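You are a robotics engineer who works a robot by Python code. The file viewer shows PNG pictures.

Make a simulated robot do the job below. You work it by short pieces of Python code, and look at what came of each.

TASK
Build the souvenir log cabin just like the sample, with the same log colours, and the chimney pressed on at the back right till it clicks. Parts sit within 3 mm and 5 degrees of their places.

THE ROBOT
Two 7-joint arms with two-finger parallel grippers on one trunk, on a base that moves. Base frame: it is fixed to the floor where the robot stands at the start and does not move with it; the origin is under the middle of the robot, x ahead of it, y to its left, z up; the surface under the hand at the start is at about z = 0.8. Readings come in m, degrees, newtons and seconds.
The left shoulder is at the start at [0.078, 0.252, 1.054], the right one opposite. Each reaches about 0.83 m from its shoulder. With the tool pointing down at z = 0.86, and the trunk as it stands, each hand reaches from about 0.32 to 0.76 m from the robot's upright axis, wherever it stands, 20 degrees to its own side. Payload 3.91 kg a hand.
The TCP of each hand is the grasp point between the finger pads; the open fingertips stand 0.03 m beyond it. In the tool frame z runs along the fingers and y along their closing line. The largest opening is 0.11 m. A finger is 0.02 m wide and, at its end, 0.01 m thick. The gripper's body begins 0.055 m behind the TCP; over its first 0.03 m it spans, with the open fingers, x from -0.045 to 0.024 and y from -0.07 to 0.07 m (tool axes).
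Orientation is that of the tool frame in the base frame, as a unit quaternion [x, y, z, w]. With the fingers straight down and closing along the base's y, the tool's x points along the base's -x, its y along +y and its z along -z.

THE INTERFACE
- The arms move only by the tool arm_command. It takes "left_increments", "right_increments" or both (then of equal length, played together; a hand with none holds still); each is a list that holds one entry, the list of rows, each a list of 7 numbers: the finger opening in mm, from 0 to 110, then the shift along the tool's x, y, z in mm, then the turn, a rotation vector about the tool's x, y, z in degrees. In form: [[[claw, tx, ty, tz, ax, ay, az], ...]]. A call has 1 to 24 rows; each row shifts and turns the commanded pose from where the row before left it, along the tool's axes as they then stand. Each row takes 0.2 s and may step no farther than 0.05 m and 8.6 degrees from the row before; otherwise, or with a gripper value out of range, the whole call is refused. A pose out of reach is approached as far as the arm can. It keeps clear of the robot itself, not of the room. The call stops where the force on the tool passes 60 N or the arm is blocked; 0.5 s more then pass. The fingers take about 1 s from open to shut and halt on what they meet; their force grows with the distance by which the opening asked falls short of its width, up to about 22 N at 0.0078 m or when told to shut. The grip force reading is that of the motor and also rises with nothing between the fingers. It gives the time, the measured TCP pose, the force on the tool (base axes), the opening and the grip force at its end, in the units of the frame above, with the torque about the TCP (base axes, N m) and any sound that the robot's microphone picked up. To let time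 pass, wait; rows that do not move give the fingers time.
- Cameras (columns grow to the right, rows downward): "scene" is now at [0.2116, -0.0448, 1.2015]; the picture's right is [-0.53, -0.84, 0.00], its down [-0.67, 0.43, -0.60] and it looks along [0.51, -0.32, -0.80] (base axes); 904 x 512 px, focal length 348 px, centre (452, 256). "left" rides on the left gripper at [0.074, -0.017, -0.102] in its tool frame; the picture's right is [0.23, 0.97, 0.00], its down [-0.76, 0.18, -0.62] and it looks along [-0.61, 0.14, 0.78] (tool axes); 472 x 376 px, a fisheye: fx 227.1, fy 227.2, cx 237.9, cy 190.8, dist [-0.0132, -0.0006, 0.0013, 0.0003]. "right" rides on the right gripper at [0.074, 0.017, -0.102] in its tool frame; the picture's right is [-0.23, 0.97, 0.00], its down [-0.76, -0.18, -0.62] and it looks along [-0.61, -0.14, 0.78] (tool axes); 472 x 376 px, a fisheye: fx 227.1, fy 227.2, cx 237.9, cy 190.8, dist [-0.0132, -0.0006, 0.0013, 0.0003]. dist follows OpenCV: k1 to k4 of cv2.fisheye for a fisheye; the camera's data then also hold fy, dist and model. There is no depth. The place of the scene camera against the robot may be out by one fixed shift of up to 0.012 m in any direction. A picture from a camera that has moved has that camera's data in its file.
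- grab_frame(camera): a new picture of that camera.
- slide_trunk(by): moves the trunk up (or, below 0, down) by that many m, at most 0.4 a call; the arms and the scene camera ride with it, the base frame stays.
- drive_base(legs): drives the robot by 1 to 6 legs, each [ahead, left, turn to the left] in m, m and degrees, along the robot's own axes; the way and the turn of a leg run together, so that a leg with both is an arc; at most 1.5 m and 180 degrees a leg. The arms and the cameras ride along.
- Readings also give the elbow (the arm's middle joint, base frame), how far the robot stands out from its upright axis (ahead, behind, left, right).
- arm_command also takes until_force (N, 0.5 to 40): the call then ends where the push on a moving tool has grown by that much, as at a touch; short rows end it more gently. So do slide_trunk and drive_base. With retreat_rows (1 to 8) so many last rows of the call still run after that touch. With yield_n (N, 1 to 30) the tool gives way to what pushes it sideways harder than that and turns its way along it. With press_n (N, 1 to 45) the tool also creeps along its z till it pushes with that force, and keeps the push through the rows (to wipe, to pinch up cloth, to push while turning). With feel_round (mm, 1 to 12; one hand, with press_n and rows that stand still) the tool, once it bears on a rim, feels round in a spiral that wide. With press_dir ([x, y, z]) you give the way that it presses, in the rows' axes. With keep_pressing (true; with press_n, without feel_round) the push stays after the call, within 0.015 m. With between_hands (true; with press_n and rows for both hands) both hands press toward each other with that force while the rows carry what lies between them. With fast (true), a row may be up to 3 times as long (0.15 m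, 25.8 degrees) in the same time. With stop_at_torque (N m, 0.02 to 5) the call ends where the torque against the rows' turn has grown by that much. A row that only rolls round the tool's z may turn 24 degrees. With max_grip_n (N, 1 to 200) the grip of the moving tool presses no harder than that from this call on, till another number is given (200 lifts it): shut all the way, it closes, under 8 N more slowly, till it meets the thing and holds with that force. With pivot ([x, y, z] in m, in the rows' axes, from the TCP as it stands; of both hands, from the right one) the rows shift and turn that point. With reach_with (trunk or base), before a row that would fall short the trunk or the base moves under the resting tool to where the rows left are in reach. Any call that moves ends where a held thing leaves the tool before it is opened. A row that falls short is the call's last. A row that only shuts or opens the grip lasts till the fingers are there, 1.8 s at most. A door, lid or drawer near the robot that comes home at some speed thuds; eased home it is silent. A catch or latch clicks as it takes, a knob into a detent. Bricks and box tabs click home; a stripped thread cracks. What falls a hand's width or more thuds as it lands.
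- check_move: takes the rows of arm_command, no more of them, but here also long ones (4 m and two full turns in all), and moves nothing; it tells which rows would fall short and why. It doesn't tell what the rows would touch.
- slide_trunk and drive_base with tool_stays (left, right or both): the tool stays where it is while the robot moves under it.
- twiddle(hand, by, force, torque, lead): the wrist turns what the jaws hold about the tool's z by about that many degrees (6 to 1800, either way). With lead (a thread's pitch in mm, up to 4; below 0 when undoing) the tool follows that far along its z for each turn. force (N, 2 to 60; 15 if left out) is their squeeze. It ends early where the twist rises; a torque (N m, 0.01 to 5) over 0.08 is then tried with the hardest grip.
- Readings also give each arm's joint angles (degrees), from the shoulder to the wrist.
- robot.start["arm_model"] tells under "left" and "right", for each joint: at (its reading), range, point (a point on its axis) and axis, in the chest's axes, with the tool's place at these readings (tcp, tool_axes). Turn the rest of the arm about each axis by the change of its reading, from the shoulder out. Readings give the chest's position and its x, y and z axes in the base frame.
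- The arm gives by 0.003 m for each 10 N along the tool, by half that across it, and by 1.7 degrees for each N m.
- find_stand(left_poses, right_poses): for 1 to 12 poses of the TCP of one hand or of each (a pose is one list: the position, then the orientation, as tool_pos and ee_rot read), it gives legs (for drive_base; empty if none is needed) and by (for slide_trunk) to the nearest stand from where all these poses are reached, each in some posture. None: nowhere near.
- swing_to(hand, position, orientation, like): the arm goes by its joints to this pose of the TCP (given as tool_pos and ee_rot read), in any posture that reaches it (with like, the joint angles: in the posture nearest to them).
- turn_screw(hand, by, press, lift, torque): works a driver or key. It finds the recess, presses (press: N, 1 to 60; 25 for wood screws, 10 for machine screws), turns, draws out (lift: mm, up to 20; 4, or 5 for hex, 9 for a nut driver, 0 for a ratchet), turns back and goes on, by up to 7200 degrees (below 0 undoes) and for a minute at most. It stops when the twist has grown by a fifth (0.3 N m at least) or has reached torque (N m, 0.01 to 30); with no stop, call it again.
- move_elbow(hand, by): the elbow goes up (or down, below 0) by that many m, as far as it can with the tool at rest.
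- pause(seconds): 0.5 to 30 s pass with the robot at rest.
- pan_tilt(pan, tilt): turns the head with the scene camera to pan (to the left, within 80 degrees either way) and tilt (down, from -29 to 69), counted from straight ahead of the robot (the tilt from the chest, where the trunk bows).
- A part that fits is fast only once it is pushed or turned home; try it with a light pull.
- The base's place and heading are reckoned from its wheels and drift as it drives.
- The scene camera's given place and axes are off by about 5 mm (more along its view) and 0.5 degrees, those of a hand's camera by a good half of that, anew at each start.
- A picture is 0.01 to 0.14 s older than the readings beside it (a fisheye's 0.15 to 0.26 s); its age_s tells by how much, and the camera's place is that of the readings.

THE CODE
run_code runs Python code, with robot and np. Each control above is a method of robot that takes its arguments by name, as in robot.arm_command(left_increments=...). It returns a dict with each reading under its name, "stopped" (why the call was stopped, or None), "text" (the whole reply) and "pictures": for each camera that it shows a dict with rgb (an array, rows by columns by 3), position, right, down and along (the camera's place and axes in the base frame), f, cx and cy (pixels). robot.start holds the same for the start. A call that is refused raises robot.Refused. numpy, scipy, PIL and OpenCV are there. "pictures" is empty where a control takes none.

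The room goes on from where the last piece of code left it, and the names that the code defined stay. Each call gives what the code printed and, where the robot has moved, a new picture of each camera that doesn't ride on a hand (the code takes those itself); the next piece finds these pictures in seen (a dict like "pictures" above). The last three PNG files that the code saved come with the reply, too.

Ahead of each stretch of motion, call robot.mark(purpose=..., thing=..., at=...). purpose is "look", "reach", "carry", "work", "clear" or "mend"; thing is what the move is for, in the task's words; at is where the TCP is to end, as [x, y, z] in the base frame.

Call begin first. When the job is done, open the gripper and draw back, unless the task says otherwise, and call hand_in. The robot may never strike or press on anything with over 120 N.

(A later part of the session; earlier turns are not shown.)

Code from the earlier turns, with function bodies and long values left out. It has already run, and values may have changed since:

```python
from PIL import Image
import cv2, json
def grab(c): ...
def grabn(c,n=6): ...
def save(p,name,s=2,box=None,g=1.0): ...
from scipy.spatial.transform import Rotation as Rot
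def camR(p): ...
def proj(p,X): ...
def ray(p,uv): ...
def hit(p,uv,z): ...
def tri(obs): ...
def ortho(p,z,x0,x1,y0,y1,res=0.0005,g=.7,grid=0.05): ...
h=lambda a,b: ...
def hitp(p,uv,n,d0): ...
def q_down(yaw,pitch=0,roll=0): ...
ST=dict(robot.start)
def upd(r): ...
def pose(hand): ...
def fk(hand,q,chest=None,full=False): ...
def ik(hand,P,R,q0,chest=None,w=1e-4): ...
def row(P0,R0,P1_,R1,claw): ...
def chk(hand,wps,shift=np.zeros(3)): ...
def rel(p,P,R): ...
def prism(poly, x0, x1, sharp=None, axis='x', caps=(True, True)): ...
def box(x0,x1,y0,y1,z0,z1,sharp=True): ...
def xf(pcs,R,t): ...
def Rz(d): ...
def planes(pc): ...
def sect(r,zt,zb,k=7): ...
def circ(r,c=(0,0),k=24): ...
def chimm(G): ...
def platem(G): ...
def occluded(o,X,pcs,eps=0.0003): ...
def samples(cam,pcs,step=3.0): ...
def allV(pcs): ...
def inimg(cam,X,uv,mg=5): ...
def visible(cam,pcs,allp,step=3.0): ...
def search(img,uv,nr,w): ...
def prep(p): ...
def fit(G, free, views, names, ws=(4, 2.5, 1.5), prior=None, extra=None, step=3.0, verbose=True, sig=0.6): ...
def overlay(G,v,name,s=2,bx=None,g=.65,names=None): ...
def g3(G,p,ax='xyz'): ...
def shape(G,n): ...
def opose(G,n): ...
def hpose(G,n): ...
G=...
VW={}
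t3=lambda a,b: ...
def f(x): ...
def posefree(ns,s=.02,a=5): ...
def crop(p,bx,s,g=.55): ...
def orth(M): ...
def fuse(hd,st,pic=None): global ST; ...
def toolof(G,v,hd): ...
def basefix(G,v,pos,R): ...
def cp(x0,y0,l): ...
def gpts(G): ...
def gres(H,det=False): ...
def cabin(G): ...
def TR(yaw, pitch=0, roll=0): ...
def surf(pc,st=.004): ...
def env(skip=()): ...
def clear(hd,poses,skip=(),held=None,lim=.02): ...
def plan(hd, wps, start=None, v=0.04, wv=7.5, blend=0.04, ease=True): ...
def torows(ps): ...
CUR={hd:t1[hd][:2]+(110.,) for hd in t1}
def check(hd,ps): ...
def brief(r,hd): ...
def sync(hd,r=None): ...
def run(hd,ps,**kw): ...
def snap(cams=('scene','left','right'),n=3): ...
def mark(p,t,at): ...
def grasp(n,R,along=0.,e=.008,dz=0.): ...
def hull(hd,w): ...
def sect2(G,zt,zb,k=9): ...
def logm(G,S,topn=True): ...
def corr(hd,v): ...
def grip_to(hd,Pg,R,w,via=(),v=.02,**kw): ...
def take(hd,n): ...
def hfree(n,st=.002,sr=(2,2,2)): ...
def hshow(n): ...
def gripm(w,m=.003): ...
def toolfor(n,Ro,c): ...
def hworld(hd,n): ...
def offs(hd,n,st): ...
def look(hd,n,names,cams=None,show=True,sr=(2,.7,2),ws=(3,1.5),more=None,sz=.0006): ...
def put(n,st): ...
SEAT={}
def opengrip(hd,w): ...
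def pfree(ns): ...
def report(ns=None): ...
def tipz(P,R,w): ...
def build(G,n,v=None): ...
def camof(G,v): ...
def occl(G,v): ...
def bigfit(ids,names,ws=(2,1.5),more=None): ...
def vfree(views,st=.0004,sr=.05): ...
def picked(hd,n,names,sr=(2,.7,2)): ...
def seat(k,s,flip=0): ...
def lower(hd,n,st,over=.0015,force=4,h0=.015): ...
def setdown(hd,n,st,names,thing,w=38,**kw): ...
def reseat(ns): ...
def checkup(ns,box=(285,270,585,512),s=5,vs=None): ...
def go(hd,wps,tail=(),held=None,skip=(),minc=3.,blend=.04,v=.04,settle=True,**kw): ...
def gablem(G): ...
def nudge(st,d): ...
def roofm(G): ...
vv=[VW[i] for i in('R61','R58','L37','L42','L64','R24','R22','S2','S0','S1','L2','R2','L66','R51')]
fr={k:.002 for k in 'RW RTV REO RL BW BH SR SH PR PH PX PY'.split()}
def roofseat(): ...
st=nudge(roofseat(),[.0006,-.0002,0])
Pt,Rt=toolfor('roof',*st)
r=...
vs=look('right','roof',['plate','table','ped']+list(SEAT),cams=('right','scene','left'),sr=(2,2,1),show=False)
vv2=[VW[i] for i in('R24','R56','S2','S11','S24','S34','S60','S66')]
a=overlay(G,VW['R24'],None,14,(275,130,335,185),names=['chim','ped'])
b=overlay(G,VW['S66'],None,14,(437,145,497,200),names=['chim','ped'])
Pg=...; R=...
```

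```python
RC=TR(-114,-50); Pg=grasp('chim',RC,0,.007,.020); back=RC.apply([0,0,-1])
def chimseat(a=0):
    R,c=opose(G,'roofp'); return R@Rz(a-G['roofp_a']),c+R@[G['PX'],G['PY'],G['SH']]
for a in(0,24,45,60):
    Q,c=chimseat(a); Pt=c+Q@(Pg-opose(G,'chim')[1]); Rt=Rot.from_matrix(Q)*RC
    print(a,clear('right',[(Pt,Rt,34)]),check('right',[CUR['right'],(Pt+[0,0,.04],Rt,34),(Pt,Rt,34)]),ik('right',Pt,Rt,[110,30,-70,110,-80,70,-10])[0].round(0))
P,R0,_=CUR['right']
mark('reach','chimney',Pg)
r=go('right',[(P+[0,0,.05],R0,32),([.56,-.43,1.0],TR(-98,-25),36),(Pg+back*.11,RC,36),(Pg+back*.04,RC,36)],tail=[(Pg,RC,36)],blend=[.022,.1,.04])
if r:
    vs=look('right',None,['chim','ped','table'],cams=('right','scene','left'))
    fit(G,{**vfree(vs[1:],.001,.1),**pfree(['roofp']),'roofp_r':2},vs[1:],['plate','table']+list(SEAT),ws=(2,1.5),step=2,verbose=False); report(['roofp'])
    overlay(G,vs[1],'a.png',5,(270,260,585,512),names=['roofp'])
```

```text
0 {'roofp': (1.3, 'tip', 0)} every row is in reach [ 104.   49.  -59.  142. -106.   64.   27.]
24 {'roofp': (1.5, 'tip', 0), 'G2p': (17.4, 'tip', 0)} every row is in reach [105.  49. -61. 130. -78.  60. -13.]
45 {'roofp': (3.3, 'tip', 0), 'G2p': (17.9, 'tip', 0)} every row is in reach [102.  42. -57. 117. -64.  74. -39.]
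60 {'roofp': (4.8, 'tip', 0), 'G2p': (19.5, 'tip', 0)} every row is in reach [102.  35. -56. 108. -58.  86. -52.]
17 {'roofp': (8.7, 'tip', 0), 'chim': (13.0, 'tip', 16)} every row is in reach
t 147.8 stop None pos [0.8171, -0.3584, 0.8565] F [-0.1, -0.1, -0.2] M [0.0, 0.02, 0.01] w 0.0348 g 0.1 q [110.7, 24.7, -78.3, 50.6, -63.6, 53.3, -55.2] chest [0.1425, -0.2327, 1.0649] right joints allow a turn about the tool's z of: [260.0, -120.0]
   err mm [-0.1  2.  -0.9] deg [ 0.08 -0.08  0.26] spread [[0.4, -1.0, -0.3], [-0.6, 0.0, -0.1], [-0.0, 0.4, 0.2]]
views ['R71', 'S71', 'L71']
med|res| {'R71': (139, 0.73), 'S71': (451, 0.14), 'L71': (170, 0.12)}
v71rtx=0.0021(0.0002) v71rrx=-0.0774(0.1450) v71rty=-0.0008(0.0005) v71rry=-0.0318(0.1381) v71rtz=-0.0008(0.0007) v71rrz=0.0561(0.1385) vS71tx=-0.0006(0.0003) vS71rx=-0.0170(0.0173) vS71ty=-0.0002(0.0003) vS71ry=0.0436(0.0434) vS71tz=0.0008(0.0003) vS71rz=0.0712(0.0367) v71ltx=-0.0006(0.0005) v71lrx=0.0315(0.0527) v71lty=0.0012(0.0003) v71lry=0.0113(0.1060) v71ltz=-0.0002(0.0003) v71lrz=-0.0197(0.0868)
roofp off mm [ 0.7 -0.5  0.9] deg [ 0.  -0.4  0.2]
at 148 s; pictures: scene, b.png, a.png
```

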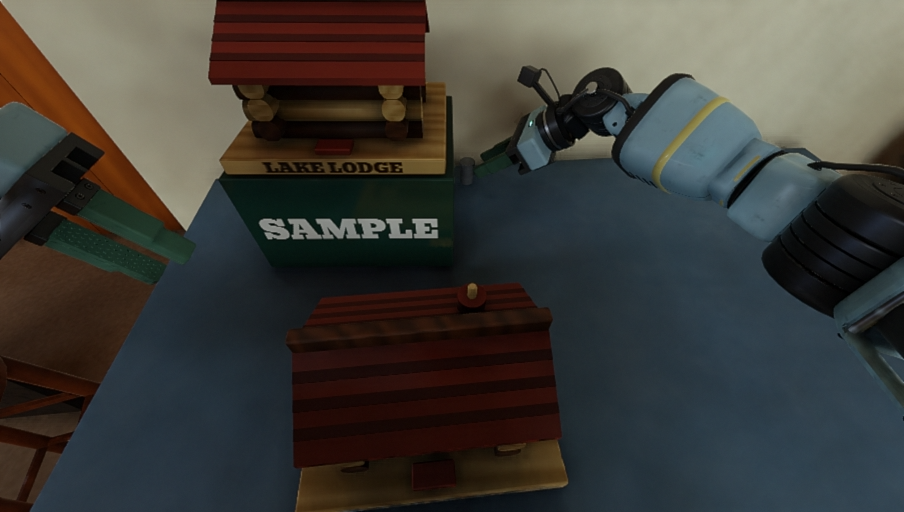

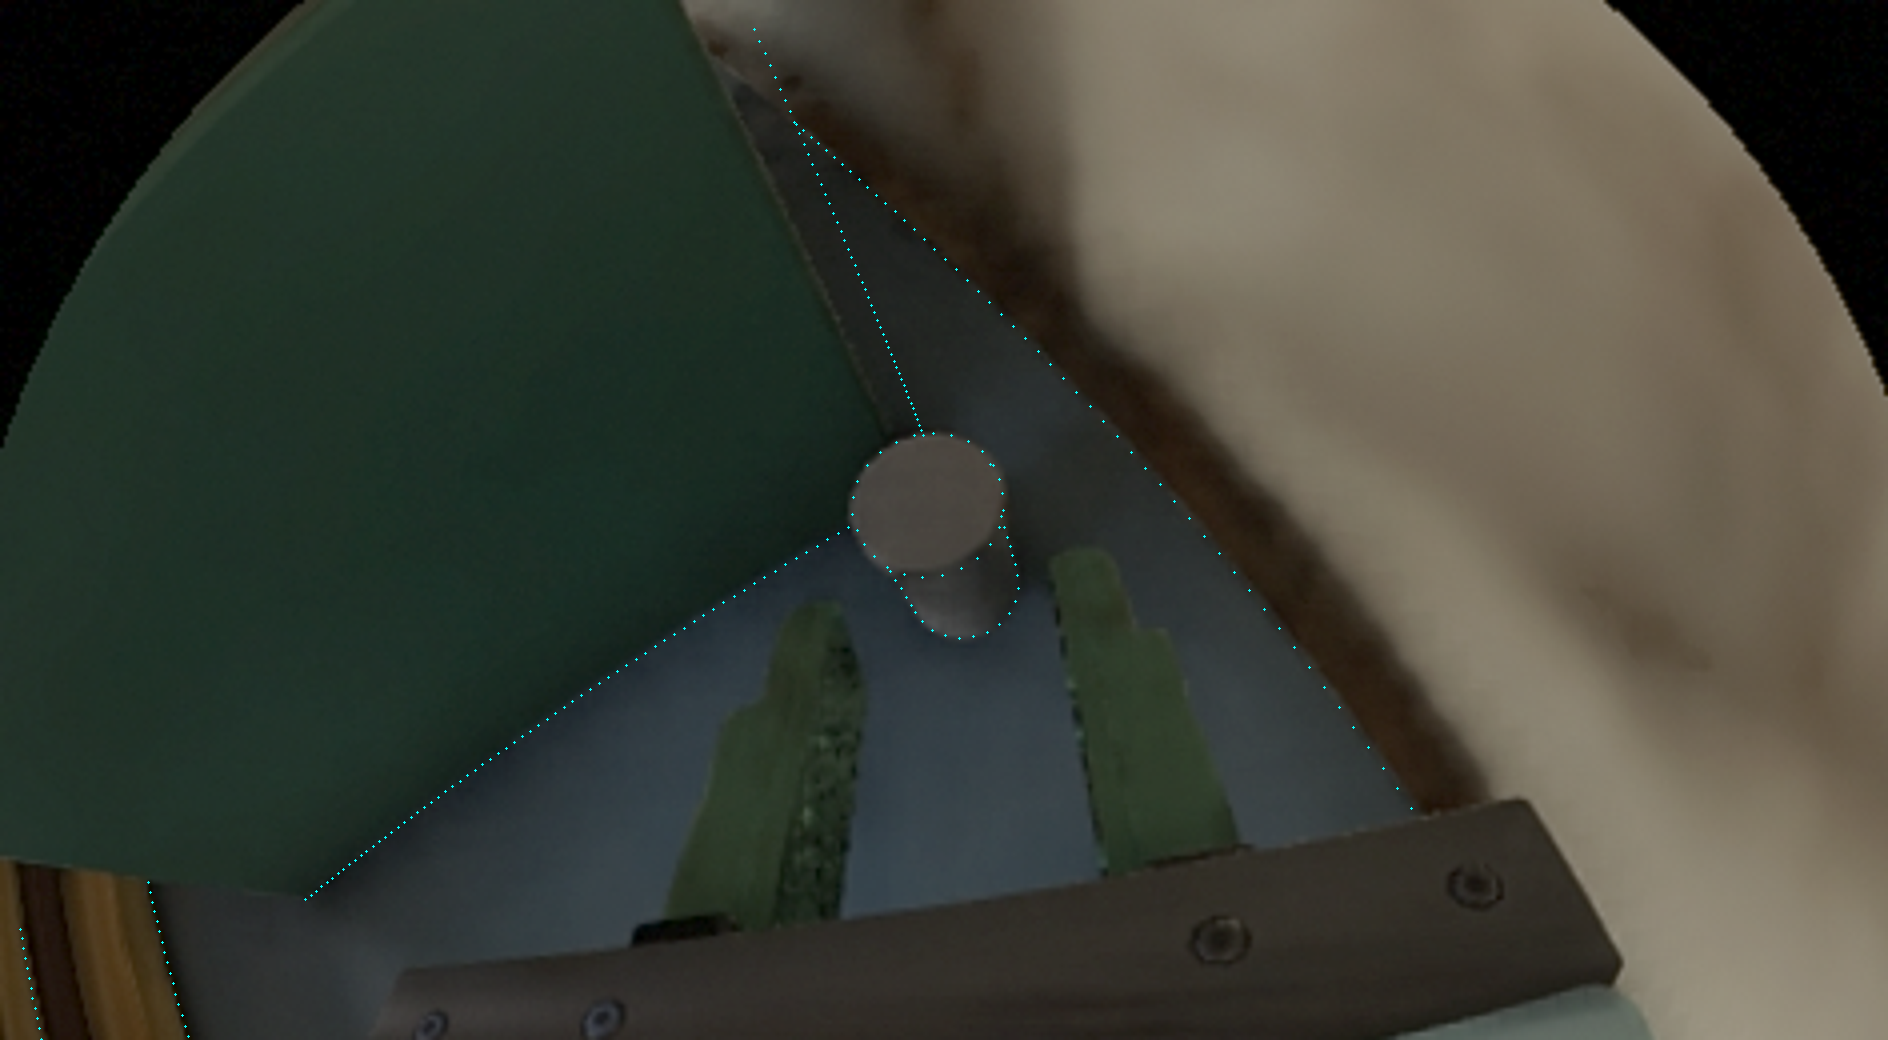

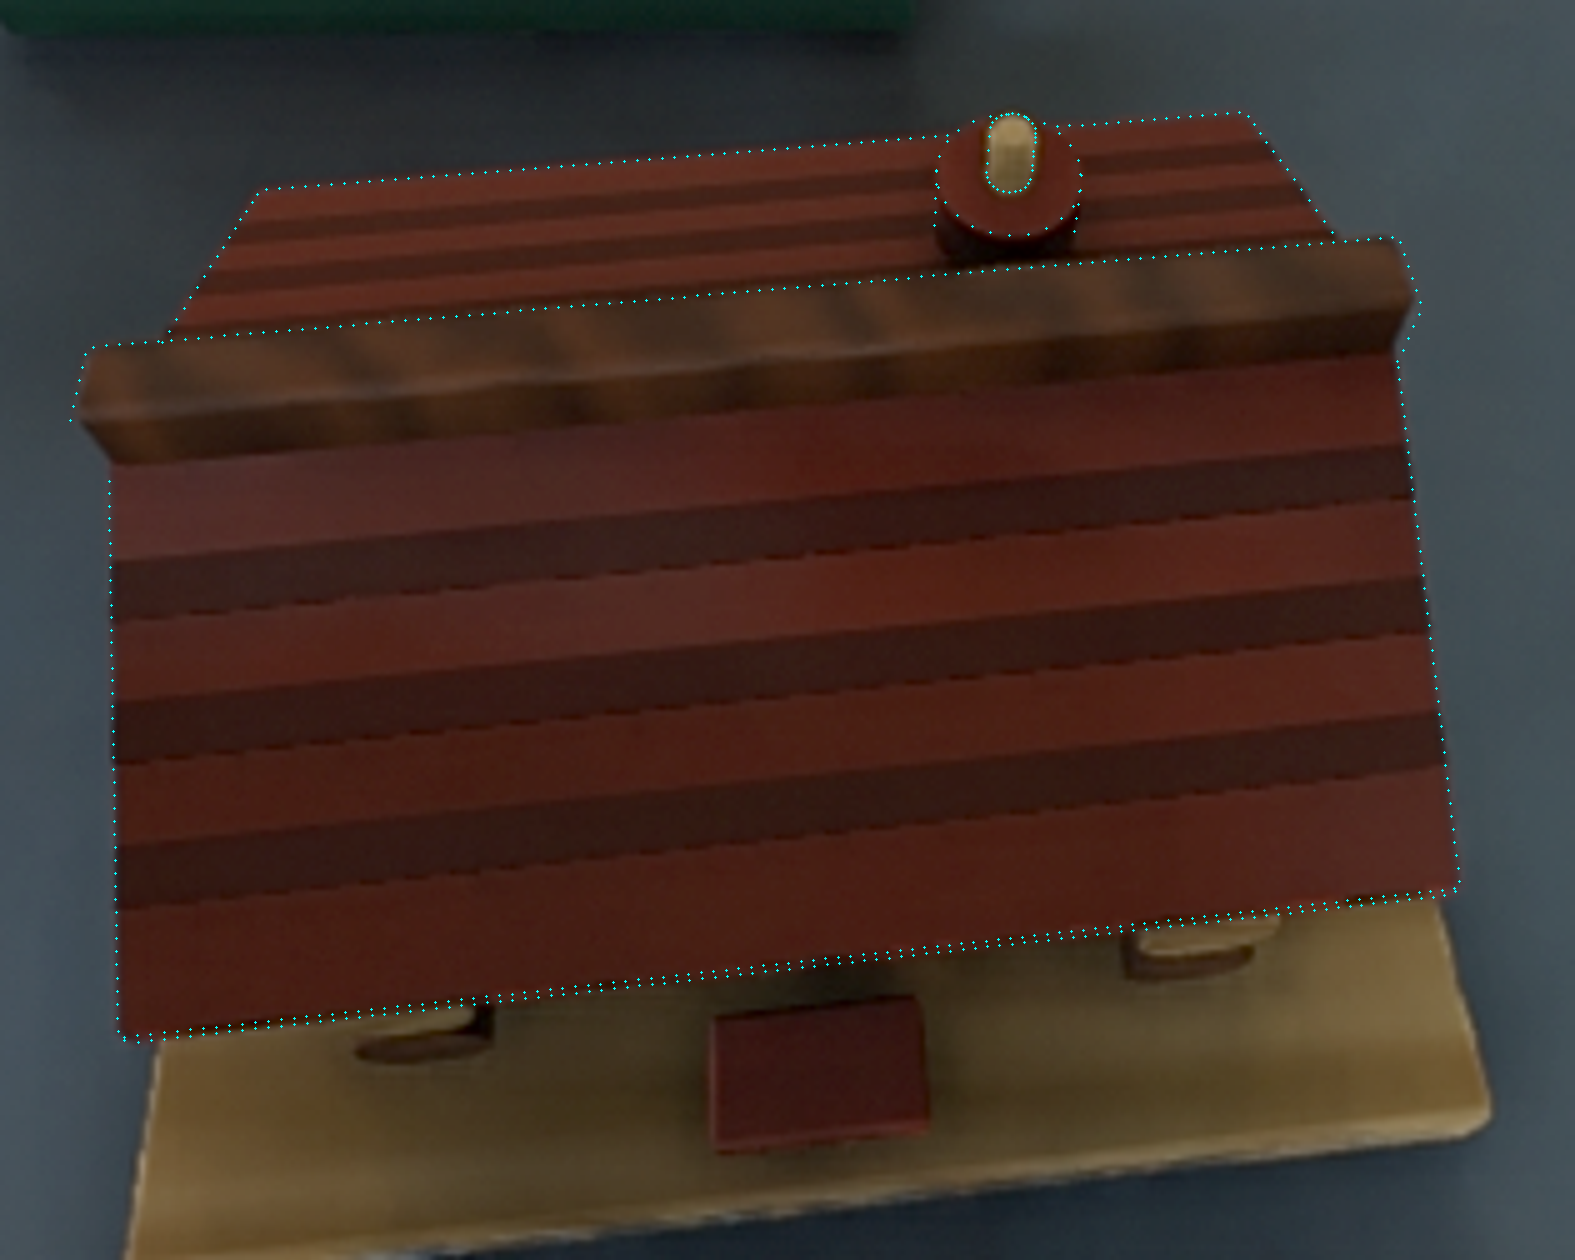

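```python
import inspect
G['PDB']=.099
Pg=grasp('chim',RC,0,.007,.020); print(Pg, RC.inv().apply(Pg-CUR['right'][0])*1000)
ps=plan('right',[(Pg,RC,36)],v=.02)
print(clear('right',ps,skip=('chim',),lim=.03), clear('right',ps,lim=.03))
vs=snap(('right',)); overlay(G,vs[0],'b.png',3,(0,0,472,376),names=['chim','ped'])
```

```text
[ 0.8302 -0.3325  0.8318] [ 0.0809 -1.3225 37.4045]
{'table': (8.2, 'tip', 4), 'ped': (8.2, 'tip', 4), 'wall': (23.9, 'rail', 4)} {'chim': (4.6, 'tip', 2), 'table': (8.2, 'tip', 4), 'ped': (8.2, 'tip', 4), 'wall': (23.9, 'rail', 4)}
views ['R72']
at 148 s; pictures: b.png
```

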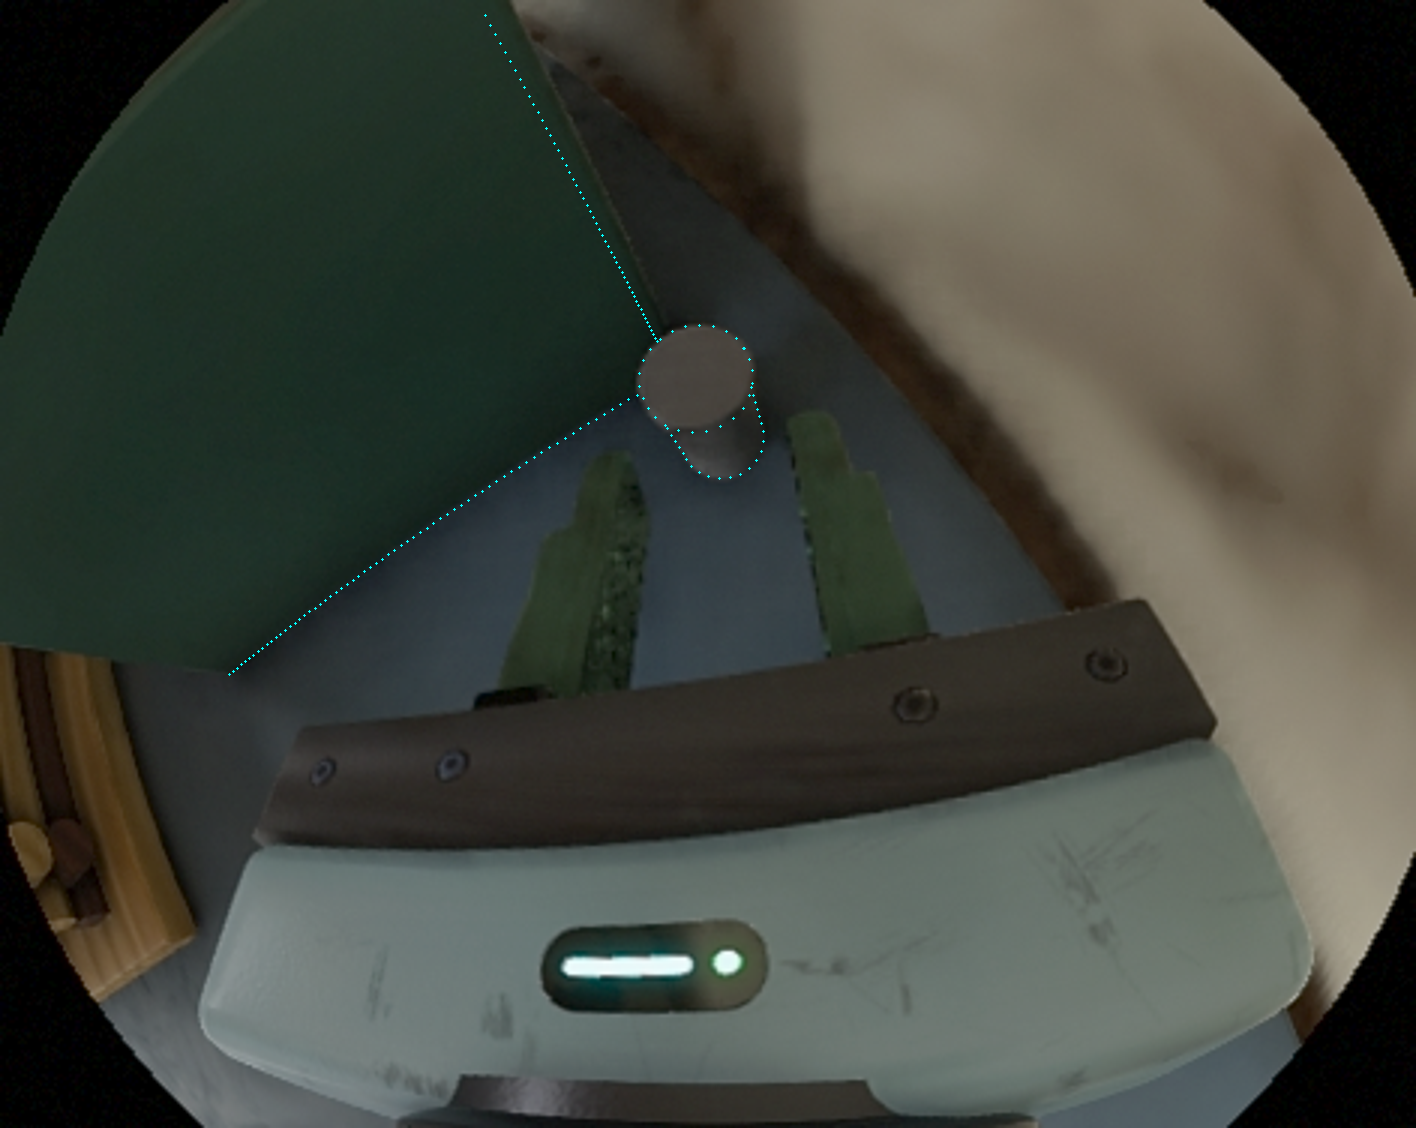

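```python
mark('reach','chimney',Pg)
r=grip_to('right',Pg,RC,36,v=.015)
vs=picked('right','chim',['chim','table'],sr=(1,1,.01))
overlay(G,vs[0],'b.png',3,(0,0,472,376),names=['hchim','ped'])
```

```text
t 149.6 stop None pos [0.8281, -0.3326, 0.8319] F [0.3, -0.3, 0.1] M [0.01, -0.01, 0.02] w 0.0231 g 22.6 q [109.1, 18.4, -77.8, 42.6, -63.6, 52.2, -58.3] chest [0.1425, -0.2328, 1.0649] right joints allow a turn about the tool's z of: [250.0, -110.0]
   err mm [-2.1  0.4 -0.3] deg [ 0.06 -0.01 -0.08] spread [[1.1, -1.1, 0.3], [-0.0, -0.6, 0.4], [-0.5, 0.7, -0.2]]
views ['R73']
med|res| {'R73': (51, 0.34)}
hchim_tx=0.0002(0.0005) hchim_ty=-0.0002(0.0006) hchim_tz=-0.0006(0.0005) hchim_rx=0.1635(0.8860) hchim_ry=0.1457(0.7569) hchim_rz=-0.0000(0.0100)
in hand mm [-13.31  -0.37  35.21] axes x [0.261 0.912 0.316] z [ 0.766  0.003 -0.643]
at 150 s; pictures: scene, b.png
```

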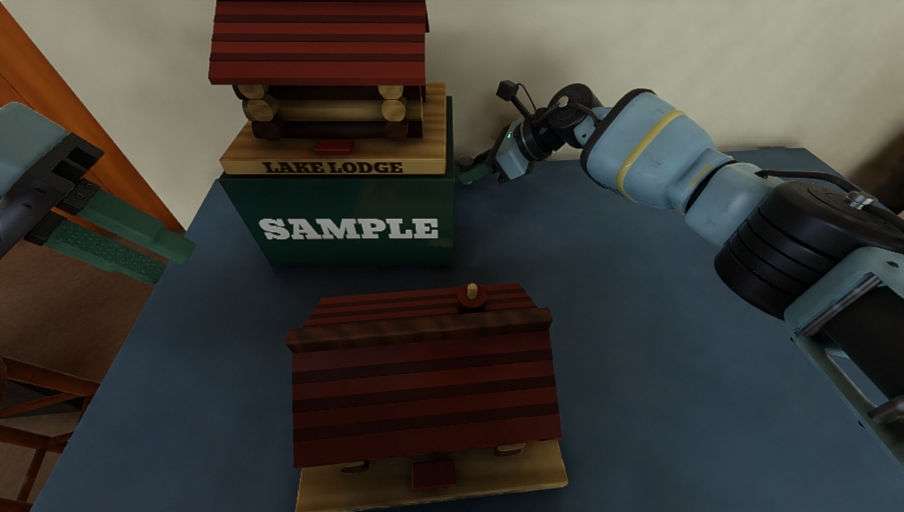

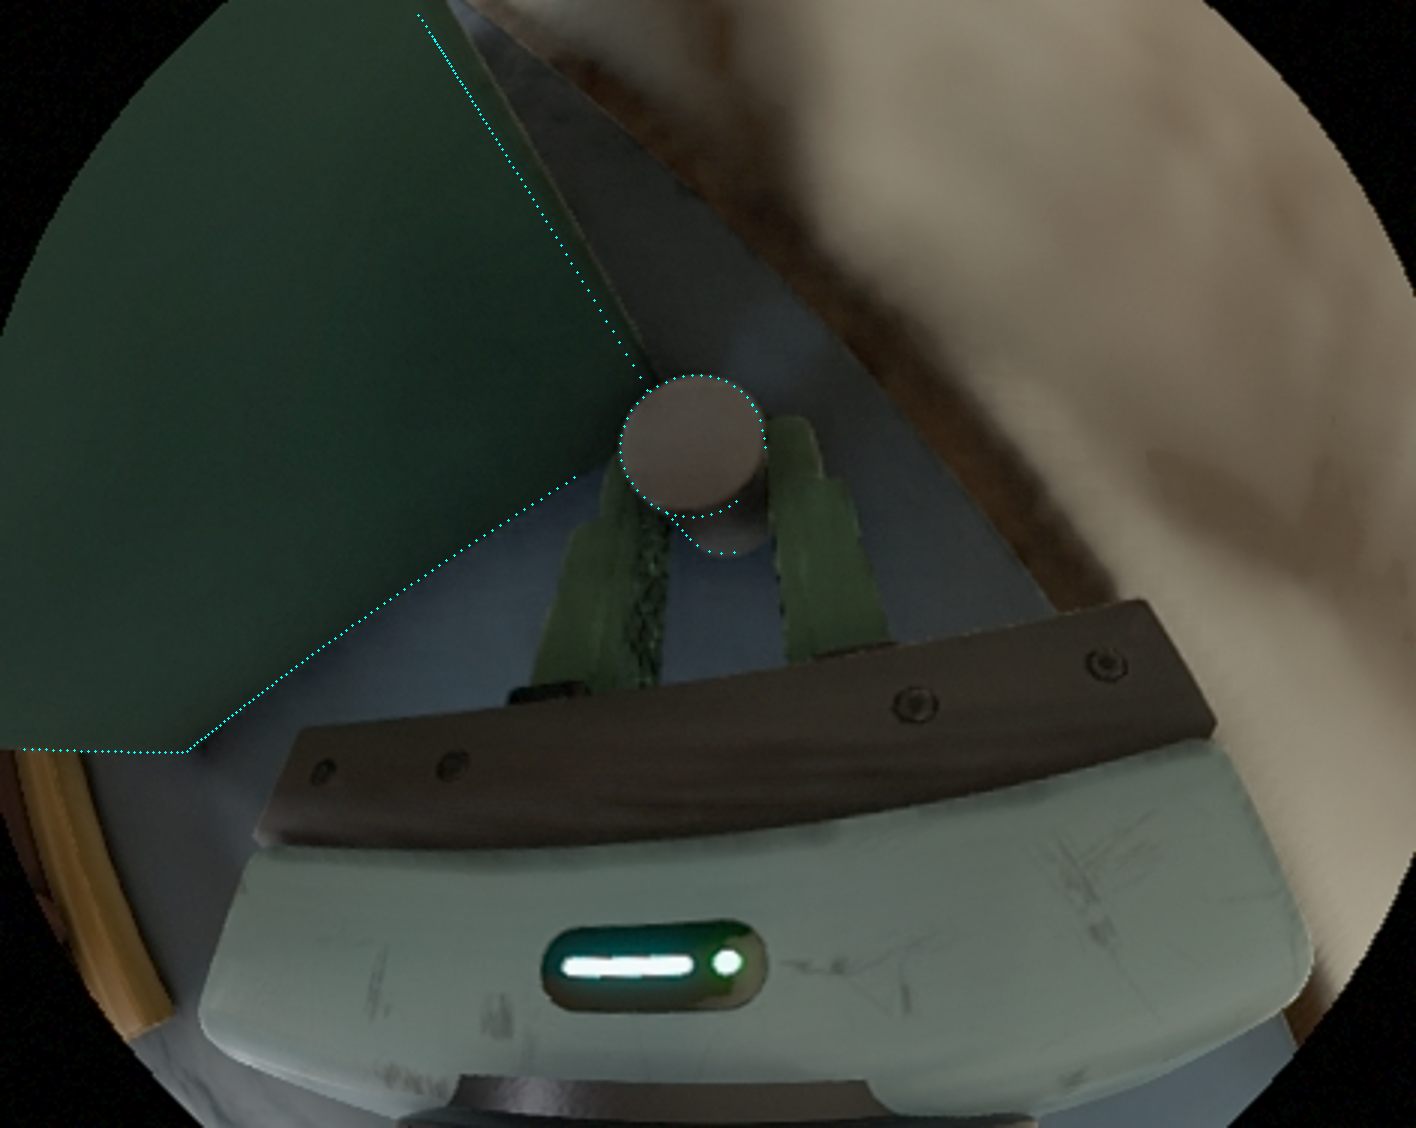

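```python
for a in (45,60,75,90):
    st=chimseat(a); Pt,Rt=toolfor('chim',*st)
    P0=CUR['right'][0]
    wps=[(P0+RC.apply([0,0,-.05])+[0,-.01,.015],RC,0),([.72,-.43,.94],RC,0),([.58,-.41,1.02],Rt,0),(Pt+[0,0,.05],Rt,0),(Pt+[0,0,.021],Rt,0)]
    ps=plan('right',wps,blend=.05)
    print(a,Pt,Rt.apply([0,0,1]),len(ps),clear('right',[(p,r_,24) for p,r_,c in ps[1:]],held='hchim',lim=.04),check('right',ps+[(Pt,Rt,0)]))
    print('   seat',clear('right',[(Pt,Rt,24)],lim=.03),clear('right',[(Pt,Rt,32)],lim=.03))
print(opose(G,'roofp'), G['PX'],G['PY'],G['SH'])
print({n:opose(G,n)[1].round(4) for n in SEAT})
```

```text
45 [ 0.488  -0.2967  0.9753] [-0.2653  0.717  -0.6446] 17 {'table': (13.0, 'held', 0), 'ped': (23.2, 'tip', 0), 'wall': (28.7, 'rail', 0), 'roofp': (8.4, 'held', 15), 'G2p': (35.3, 'held', 15)} every row is in reach
   seat {'roofp': (5.9, 'tip', 0), 'G2p': (19.6, 'tip', 0)} {'roofp': (3.7, 'tip', 0), 'G2p': (17.6, 'tip', 0)}
60 [ 0.4922 -0.2943  0.9753] [-0.4417  0.6227 -0.6459] 19 {'table': (12.7, 'held', 0), 'ped': (22.9, 'tip', 0), 'wall': (28.6, 'rail', 0), 'roofp': (8.4, 'held', 17), 'G2p': (35.3, 'held', 17)} every row is in reach
   seat {'roofp': (5.9, 'tip', 0), 'G2p': (20.9, 'tip', 0)} {'roofp': (4.5, 'tip', 0), 'G2p': (19.2, 'tip', 0)}
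75 [ 0.4957 -0.291   0.9754] [-0.5876  0.4859 -0.647 ] 21 {'table': (12.6, 'held', 0), 'ped': (22.8, 'tip', 0), 'wall': (28.6, 'rail', 0), 'roofp': (8.4, 'held', 19), 'G2p': (35.3, 'held', 19)} every row is in reach
   seat {'roofp': (5.9, 'tip', 0), 'G2p': (22.8, 'tip', 0)} {'roofp': (5.9, 'tip', 0), 'G2p': (21.4, 'tip', 0)}
90 [ 0.4981 -0.2869  0.9754] [-0.6932  0.316  -0.6478] 23 {'table': (12.6, 'held', 0), 'ped': (22.8, 'tip', 0), 'wall': (28.5, 'rail', 0), 'roofp': (8.4, 'held', 21), 'G2p': (35.3, 'held', 21)} every row is in reach
   seat {'ped': (25.5, 'blue', 0), 'roofp': (5.9, 'tip', 0), 'G2p': (25.0, 'tip', 0)} {'ped': (25.5, 'blue', 0), 'roofp': (5.9, 'tip', 0), 'G2p': (24.1, 'tip', 0)}
(array([[ 0.028 ,  0.9996, -0.0075],
       [-0.9996,  0.028 , -0.0001],
       [ 0.0001,  0.0075,  1.    ]]), array([ 0.4461, -0.2355,  0.8881])) 0.045003774252790375 0.03450361624908207 0.054071965035434336
{'DS1p': array([ 0.4442, -0.1652,  0.8364]), 'DS2p': array([ 0.4473, -0.3053,  0.8362]), 'LL2p': array([ 0.4908, -0.2346,  0.8482]), 'LL1p': array([ 0.4005, -0.2363,  0.8482]), 'LS2p': array([ 0.4471, -0.3051,  0.8602]), 'LS1p': array([ 0.4445, -0.1654,  0.8602]), 'DL1p': array([ 0.4909, -0.2339,  0.8722]), 'DL2p': array([ 0.401 , -0.2367,  0.8722]), 'G2p': array([ 0.4482, -0.3057,  0.8842]), 'G1p': array([ 0.4444, -0.1649,  0.8842]), 'roofp': array([ 0.4461, -0.2355,  0.8881])}
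at 150 s; pictures: scene
```

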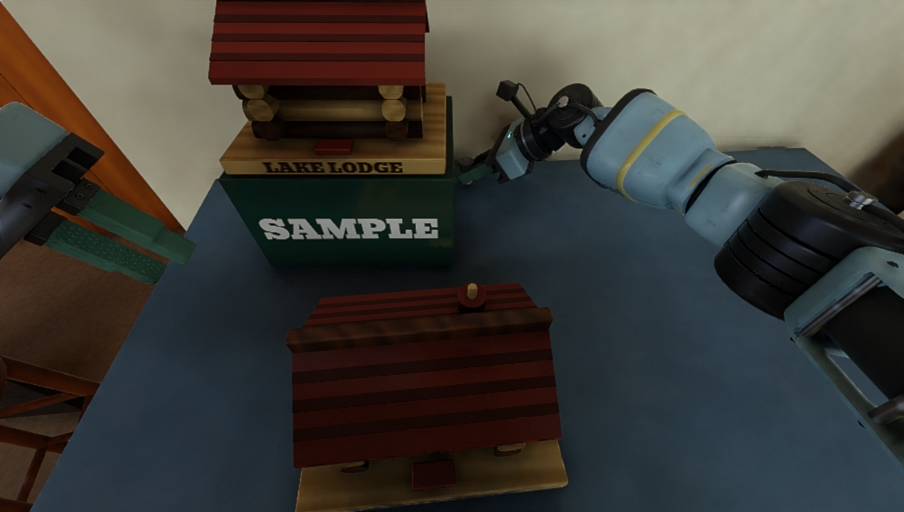

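```python
AC=50; st=chimseat(AC); Pt,Rt=toolfor('chim',*st); P0=CUR['right'][0]
Rm=RC*Rot.from_rotvec((RC.inv()*Rt).as_rotvec()*.2); Rn=RC*Rot.from_rotvec((RC.inv()*Rt).as_rotvec()*.65)
wps=[(P0+RC.apply([0,0,-.05])+[0,-.01,.015],RC,0),([.72,-.43,.94],Rm,0),([.58,-.40,1.02],Rn,0),(Pt+[0,0,.055],Rt,0),(Pt+[0,0,.021],Rt,0)]
mark('carry','chimney',Pt)
r=go('right',wps,held='hchim',blend=.05,minc=5)
if r:
    vs=look('right','chim',['roofp','table'],cams=('right','scene','left'),sr=(1,1,.01),sz=.001)
    offs('right','chim',chimseat(AC))
    overlay(G,vs[1],'a.png',10,(420,220,540,320),names=['hchim','roofp'])
    overlay(G,vs[2],'c.png',10,(20,0,140,90),names=['hchim','roofp'])
```

```text
15 {'table': (12.8, 'held', 0), 'ped': (23.2, 'tip', 0), 'wall': (28.6, 'rail', 0), 'roofp': (8.4, 'held', 14)} every row is in reach
t 153.3 stop None pos [0.4873, -0.2963, 0.9995] F [-0.2, 0.2, 0.0] M [-0.02, 0.03, -0.01] w 0.0231 g 22.3 q [119.5, 44.5, -74.5, 113.8, -50.3, 67.9, -49.6] chest [0.1412, -0.2315, 1.0658] right joints allow a turn about the tool's z of: [260.0, -130.0]
   err mm [-1.   1.1  2.5] deg [ 0.18  0.02 -0.06] spread [[-1.2, 0.6, -0.5], [-1.2, -1.4, 0.7], [0.9, 0.1, 0.1]]
views ['R74', 'S74', 'L74']
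med|res| {'R74': (417, 0.16), 'S74': (773, 0.26), 'L74': (335, 0.22)}
v74rtx=0.0016(0.0002) v74rrx=0.0323(0.0467) v74rty=-0.0007(0.0001) v74rry=-0.2454(0.0572) v74rtz=0.0005(0.0002) v74rrz=0.0365(0.0551) vS74tx=0.0001(0.0002) vS74rx=0.0218(0.0143) vS74ty=-0.0002(0.0001) vS74ry=0.0319(0.0321) vS74tz=0.0001(0.0002) vS74rz=0.0760(0.0269) v74ltx=-0.0004(0.0002) v74lrx=0.0232(0.0428) v74lty=0.0014(0.0002) v74lry=-0.1329(0.0767) v74ltz=-0.0003(0.0002) v74lrz=-0.0790(0.0554) hchim_tx=-0.0017(0.0002) hchim_ty=-0.0003(0.0002) hchim_tz=0.0005(0.0002) hchim_rx=-2.9480(0.4014) hchim_ry=1.0798(0.3419) hchim_rz=-0.0000(0.0100)
in hand mm [-15.24  -0.45  36.27] axes x [0.248 0.912 0.326] z [ 0.801 -0.004 -0.599]
part - seat mm [ 0.94  0.09 21.87] deg [-2.5  -2.01 -0.06]
at 153 s; pictures: scene, b.png, a.png, c.png
```

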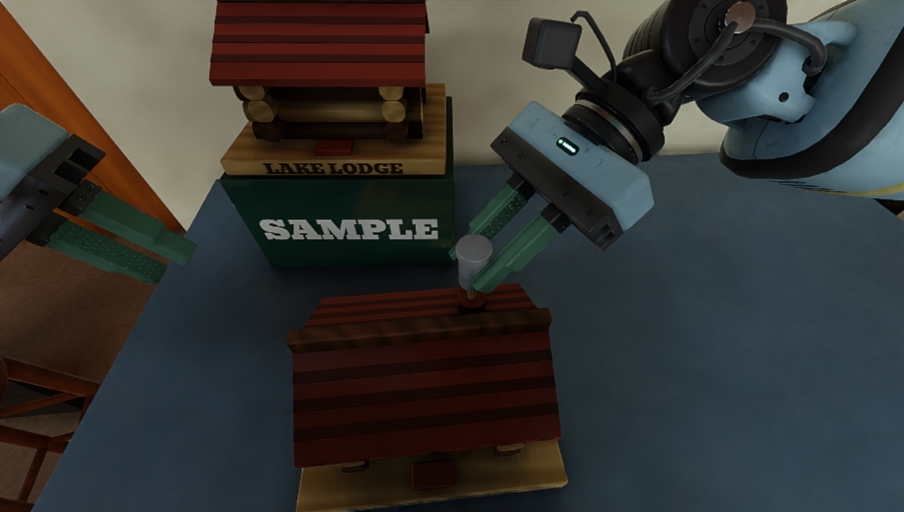

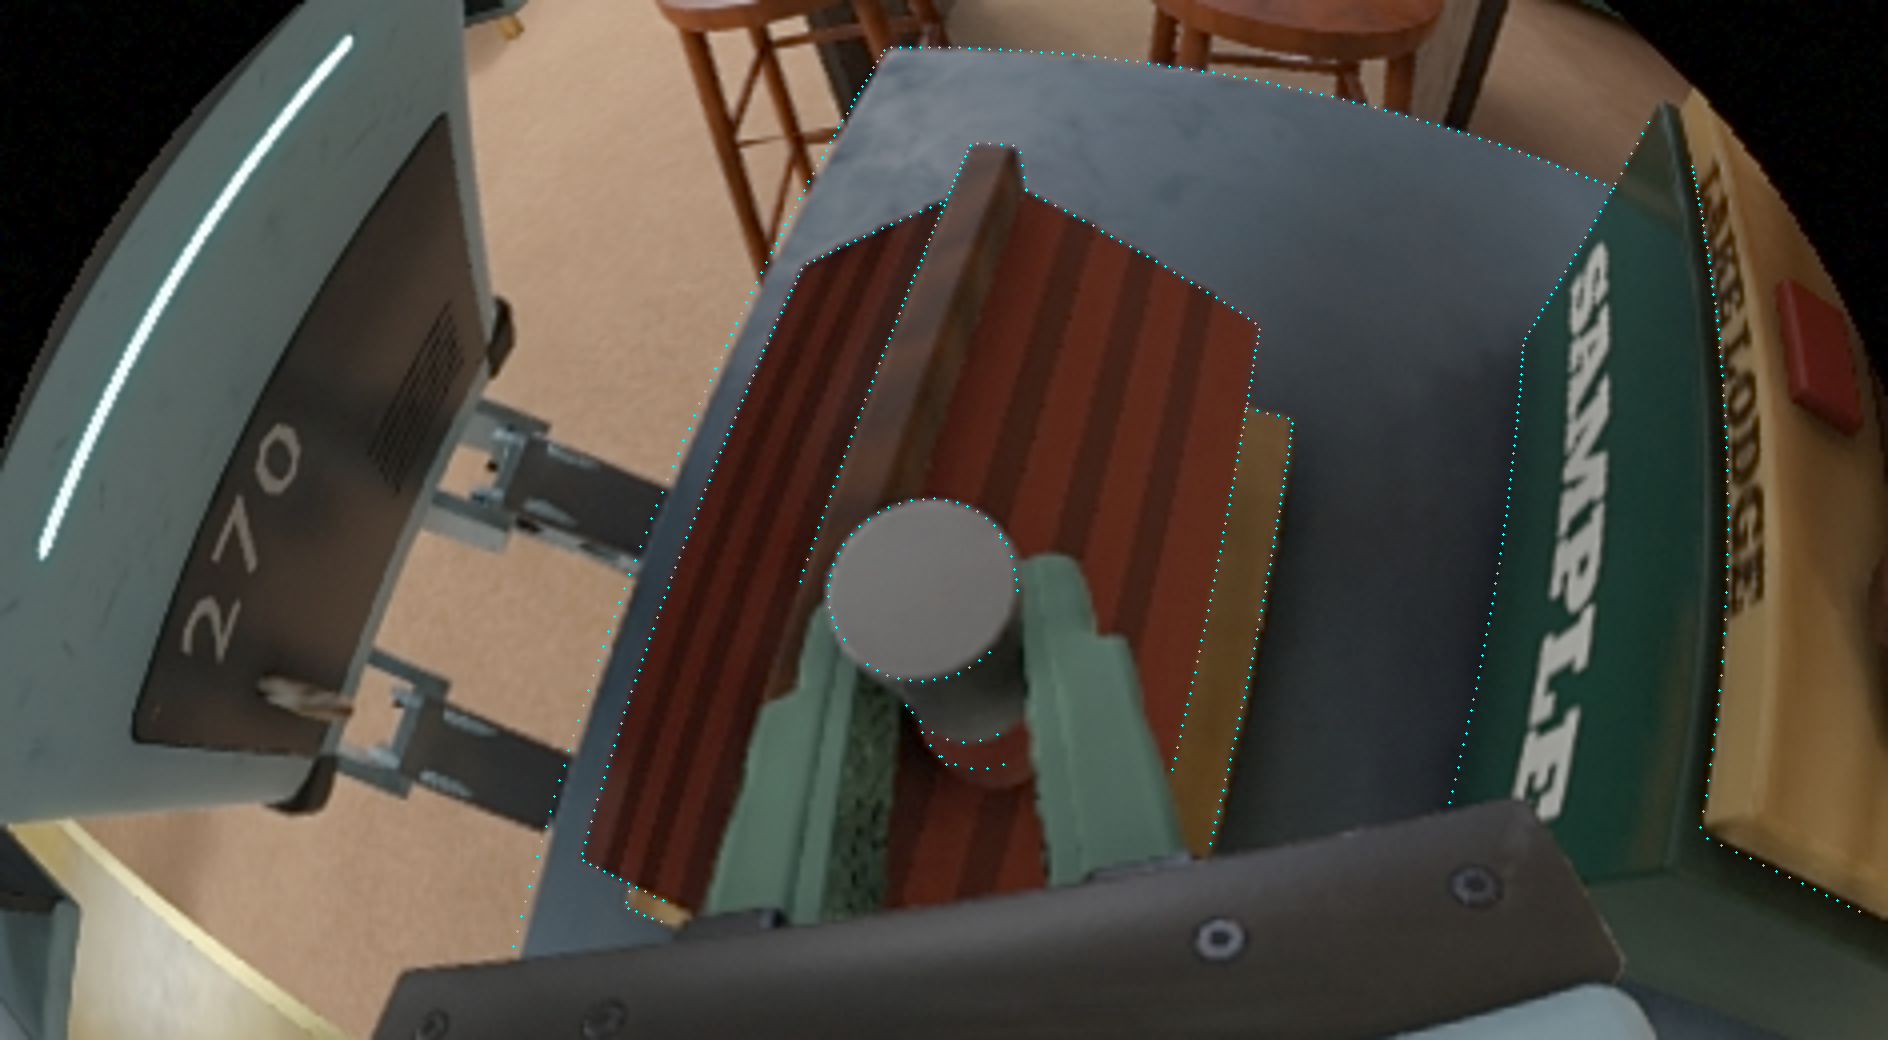

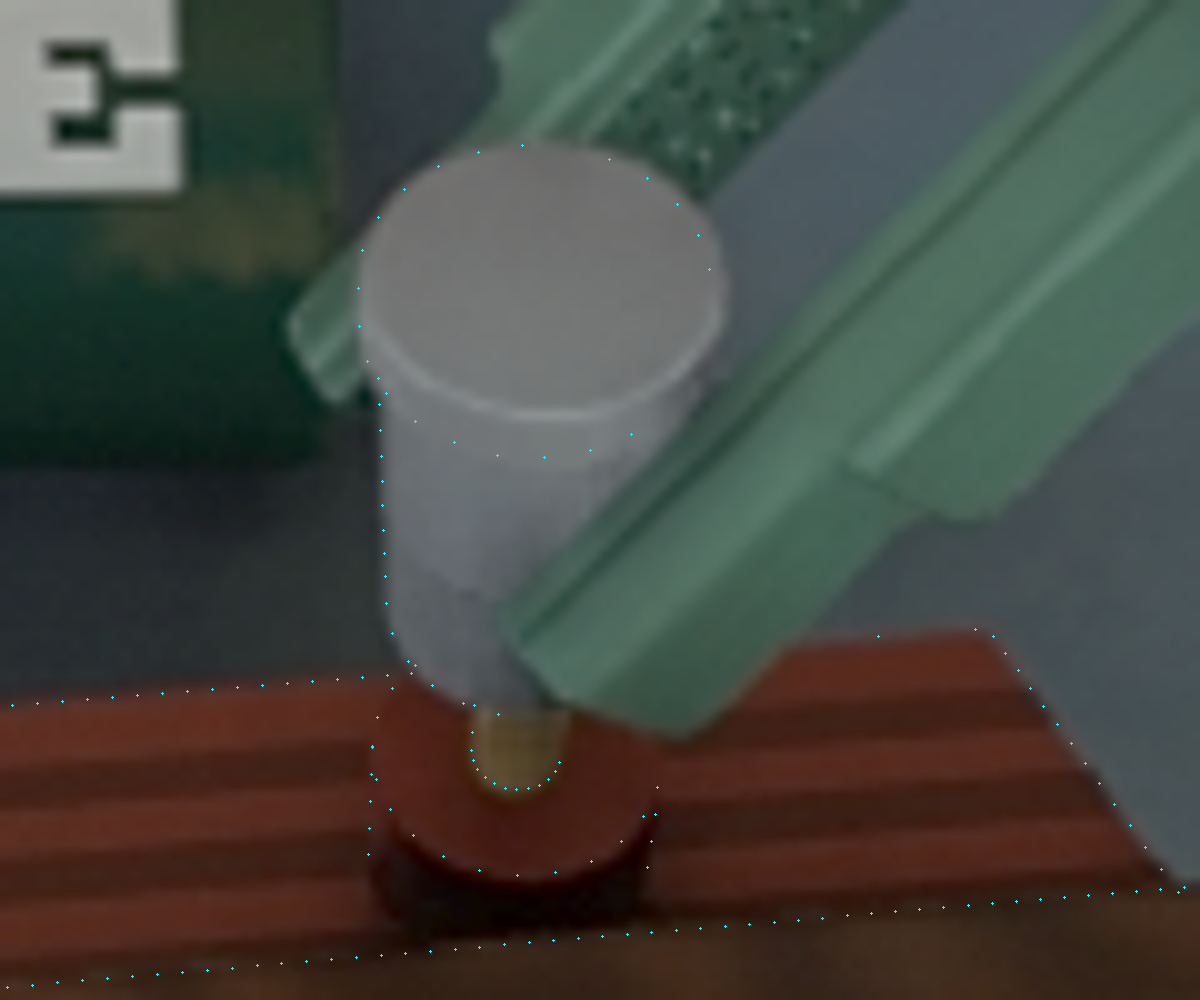

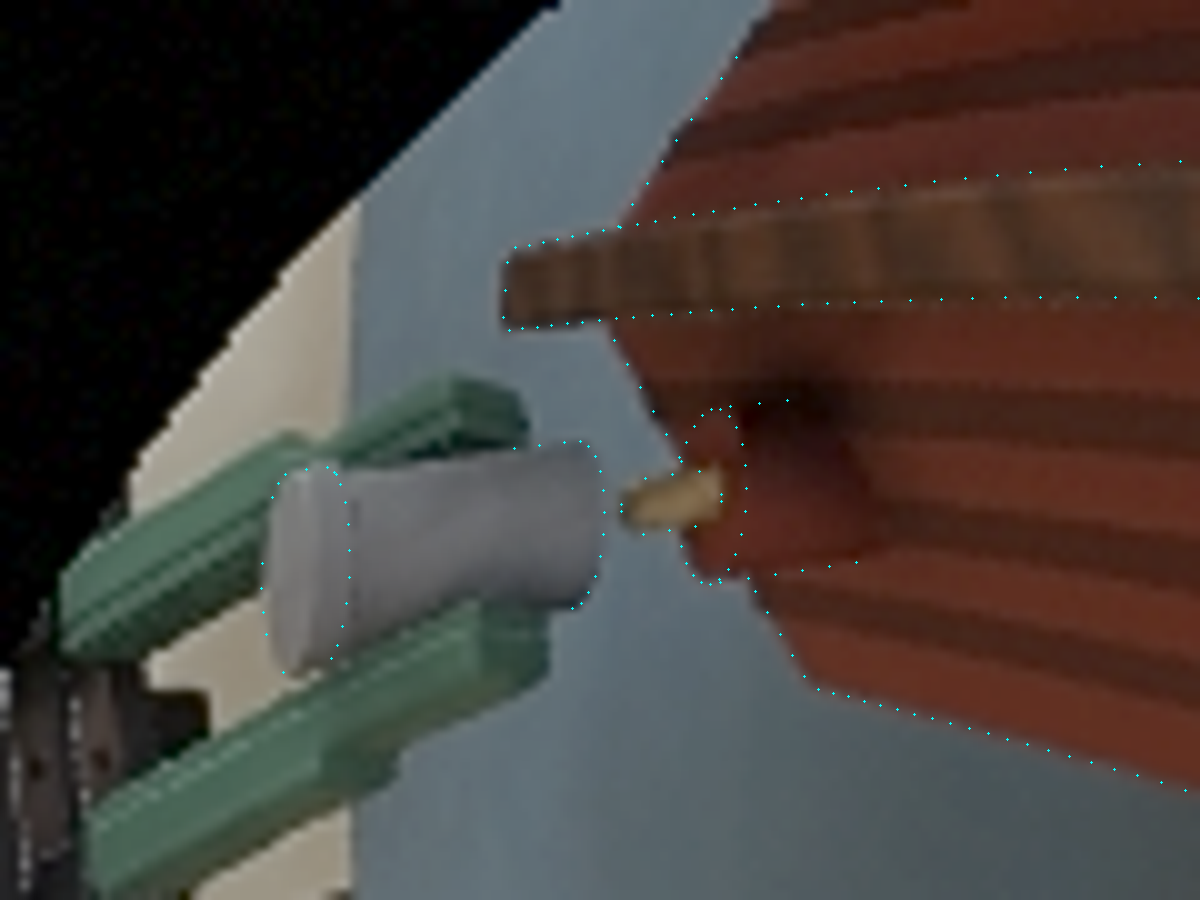

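```python
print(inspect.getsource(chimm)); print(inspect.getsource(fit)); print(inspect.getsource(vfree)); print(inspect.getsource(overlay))
from PIL import Image
import cv2
def crop(v,box,s,g=1):
    a=VW[v]['pic']['rgb'].astype(float)[box[1]:box[3],box[0]:box[2]]; a=a/a.max()*255
    return cv2.resize(a,None,fx=s,fy=s,interpolation=cv2.INTER_CUBIC).clip(0,255).astype(np.uint8)
Image.fromarray(np.hstack([crop('R73',(195,115,285,200),9),crop('R74',(195,115,285,200),9)])).save('a.png')
print({k:G[k] for k in ['CH','SR','PR','PH','SH','PX','PY']})
```

```text
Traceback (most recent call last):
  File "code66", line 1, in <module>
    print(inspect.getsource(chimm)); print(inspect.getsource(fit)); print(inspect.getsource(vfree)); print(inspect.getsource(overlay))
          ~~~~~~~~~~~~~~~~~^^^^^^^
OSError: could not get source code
at 153 s; pictures: none, as the robot has not moved
```

```python
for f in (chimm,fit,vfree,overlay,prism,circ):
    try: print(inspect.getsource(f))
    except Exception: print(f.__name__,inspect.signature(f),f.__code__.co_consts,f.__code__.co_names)
from PIL import Image
import cv2
def cropv(v,box,s,g=1):
    a=VW[v]['pic']['rgb'].astype(float)[box[1]:box[3],box[0]:box[2]]; a=a/a.max()*255
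    return cv2.resize(a,None,fx=s,fy=s,interpolation=cv2.INTER_CUBIC).clip(0,255).astype(np.uint8)
Image.fromarray(np.hstack([cropv('R73',(195,115,285,200),9),cropv('R74',(195,115,285,200),9)])).save('a.png')
print({k:G[k] for k in ['CH','SR','PR','PH','SH','PX','PY']})
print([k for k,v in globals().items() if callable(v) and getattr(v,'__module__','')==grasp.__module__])
```

```text
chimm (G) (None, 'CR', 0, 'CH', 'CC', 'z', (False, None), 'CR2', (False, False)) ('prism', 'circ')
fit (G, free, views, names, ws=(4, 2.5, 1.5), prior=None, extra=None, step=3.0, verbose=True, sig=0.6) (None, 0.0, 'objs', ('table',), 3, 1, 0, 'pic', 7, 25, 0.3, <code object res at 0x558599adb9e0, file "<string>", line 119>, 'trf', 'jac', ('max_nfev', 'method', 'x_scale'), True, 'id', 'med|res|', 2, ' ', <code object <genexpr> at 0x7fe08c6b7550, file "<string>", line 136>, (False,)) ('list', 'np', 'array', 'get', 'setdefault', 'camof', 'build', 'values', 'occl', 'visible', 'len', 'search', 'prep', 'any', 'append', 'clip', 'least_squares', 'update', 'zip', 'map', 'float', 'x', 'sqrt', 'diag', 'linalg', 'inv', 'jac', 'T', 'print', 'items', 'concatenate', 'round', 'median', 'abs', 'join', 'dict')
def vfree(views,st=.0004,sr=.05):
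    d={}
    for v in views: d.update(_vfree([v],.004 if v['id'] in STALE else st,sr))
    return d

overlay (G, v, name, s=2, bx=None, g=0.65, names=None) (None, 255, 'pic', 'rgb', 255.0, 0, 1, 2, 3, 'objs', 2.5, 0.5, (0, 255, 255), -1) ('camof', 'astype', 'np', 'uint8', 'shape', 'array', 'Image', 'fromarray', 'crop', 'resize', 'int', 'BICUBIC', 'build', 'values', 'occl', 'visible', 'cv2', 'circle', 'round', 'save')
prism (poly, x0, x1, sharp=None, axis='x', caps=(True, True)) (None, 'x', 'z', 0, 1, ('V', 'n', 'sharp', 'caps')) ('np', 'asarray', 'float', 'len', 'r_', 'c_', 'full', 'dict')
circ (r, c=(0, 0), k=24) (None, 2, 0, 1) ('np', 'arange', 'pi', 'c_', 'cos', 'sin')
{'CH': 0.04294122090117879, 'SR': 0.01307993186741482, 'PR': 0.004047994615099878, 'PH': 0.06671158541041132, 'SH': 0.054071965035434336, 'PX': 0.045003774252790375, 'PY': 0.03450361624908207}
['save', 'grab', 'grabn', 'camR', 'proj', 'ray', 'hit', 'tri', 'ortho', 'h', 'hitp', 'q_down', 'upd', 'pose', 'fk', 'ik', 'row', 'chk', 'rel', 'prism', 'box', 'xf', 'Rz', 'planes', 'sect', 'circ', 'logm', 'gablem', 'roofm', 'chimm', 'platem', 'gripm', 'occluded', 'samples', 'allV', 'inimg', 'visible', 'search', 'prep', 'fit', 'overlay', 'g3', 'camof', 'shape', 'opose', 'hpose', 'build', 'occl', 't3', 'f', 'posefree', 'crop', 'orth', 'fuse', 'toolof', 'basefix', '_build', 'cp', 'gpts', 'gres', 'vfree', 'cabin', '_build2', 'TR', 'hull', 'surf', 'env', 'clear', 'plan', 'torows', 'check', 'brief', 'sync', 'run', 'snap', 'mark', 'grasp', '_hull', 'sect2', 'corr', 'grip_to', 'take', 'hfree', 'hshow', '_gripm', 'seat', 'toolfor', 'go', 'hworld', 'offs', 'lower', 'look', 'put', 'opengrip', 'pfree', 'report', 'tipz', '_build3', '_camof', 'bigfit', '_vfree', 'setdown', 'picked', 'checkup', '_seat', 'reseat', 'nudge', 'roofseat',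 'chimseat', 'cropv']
at 153 s; pictures: a.png
```

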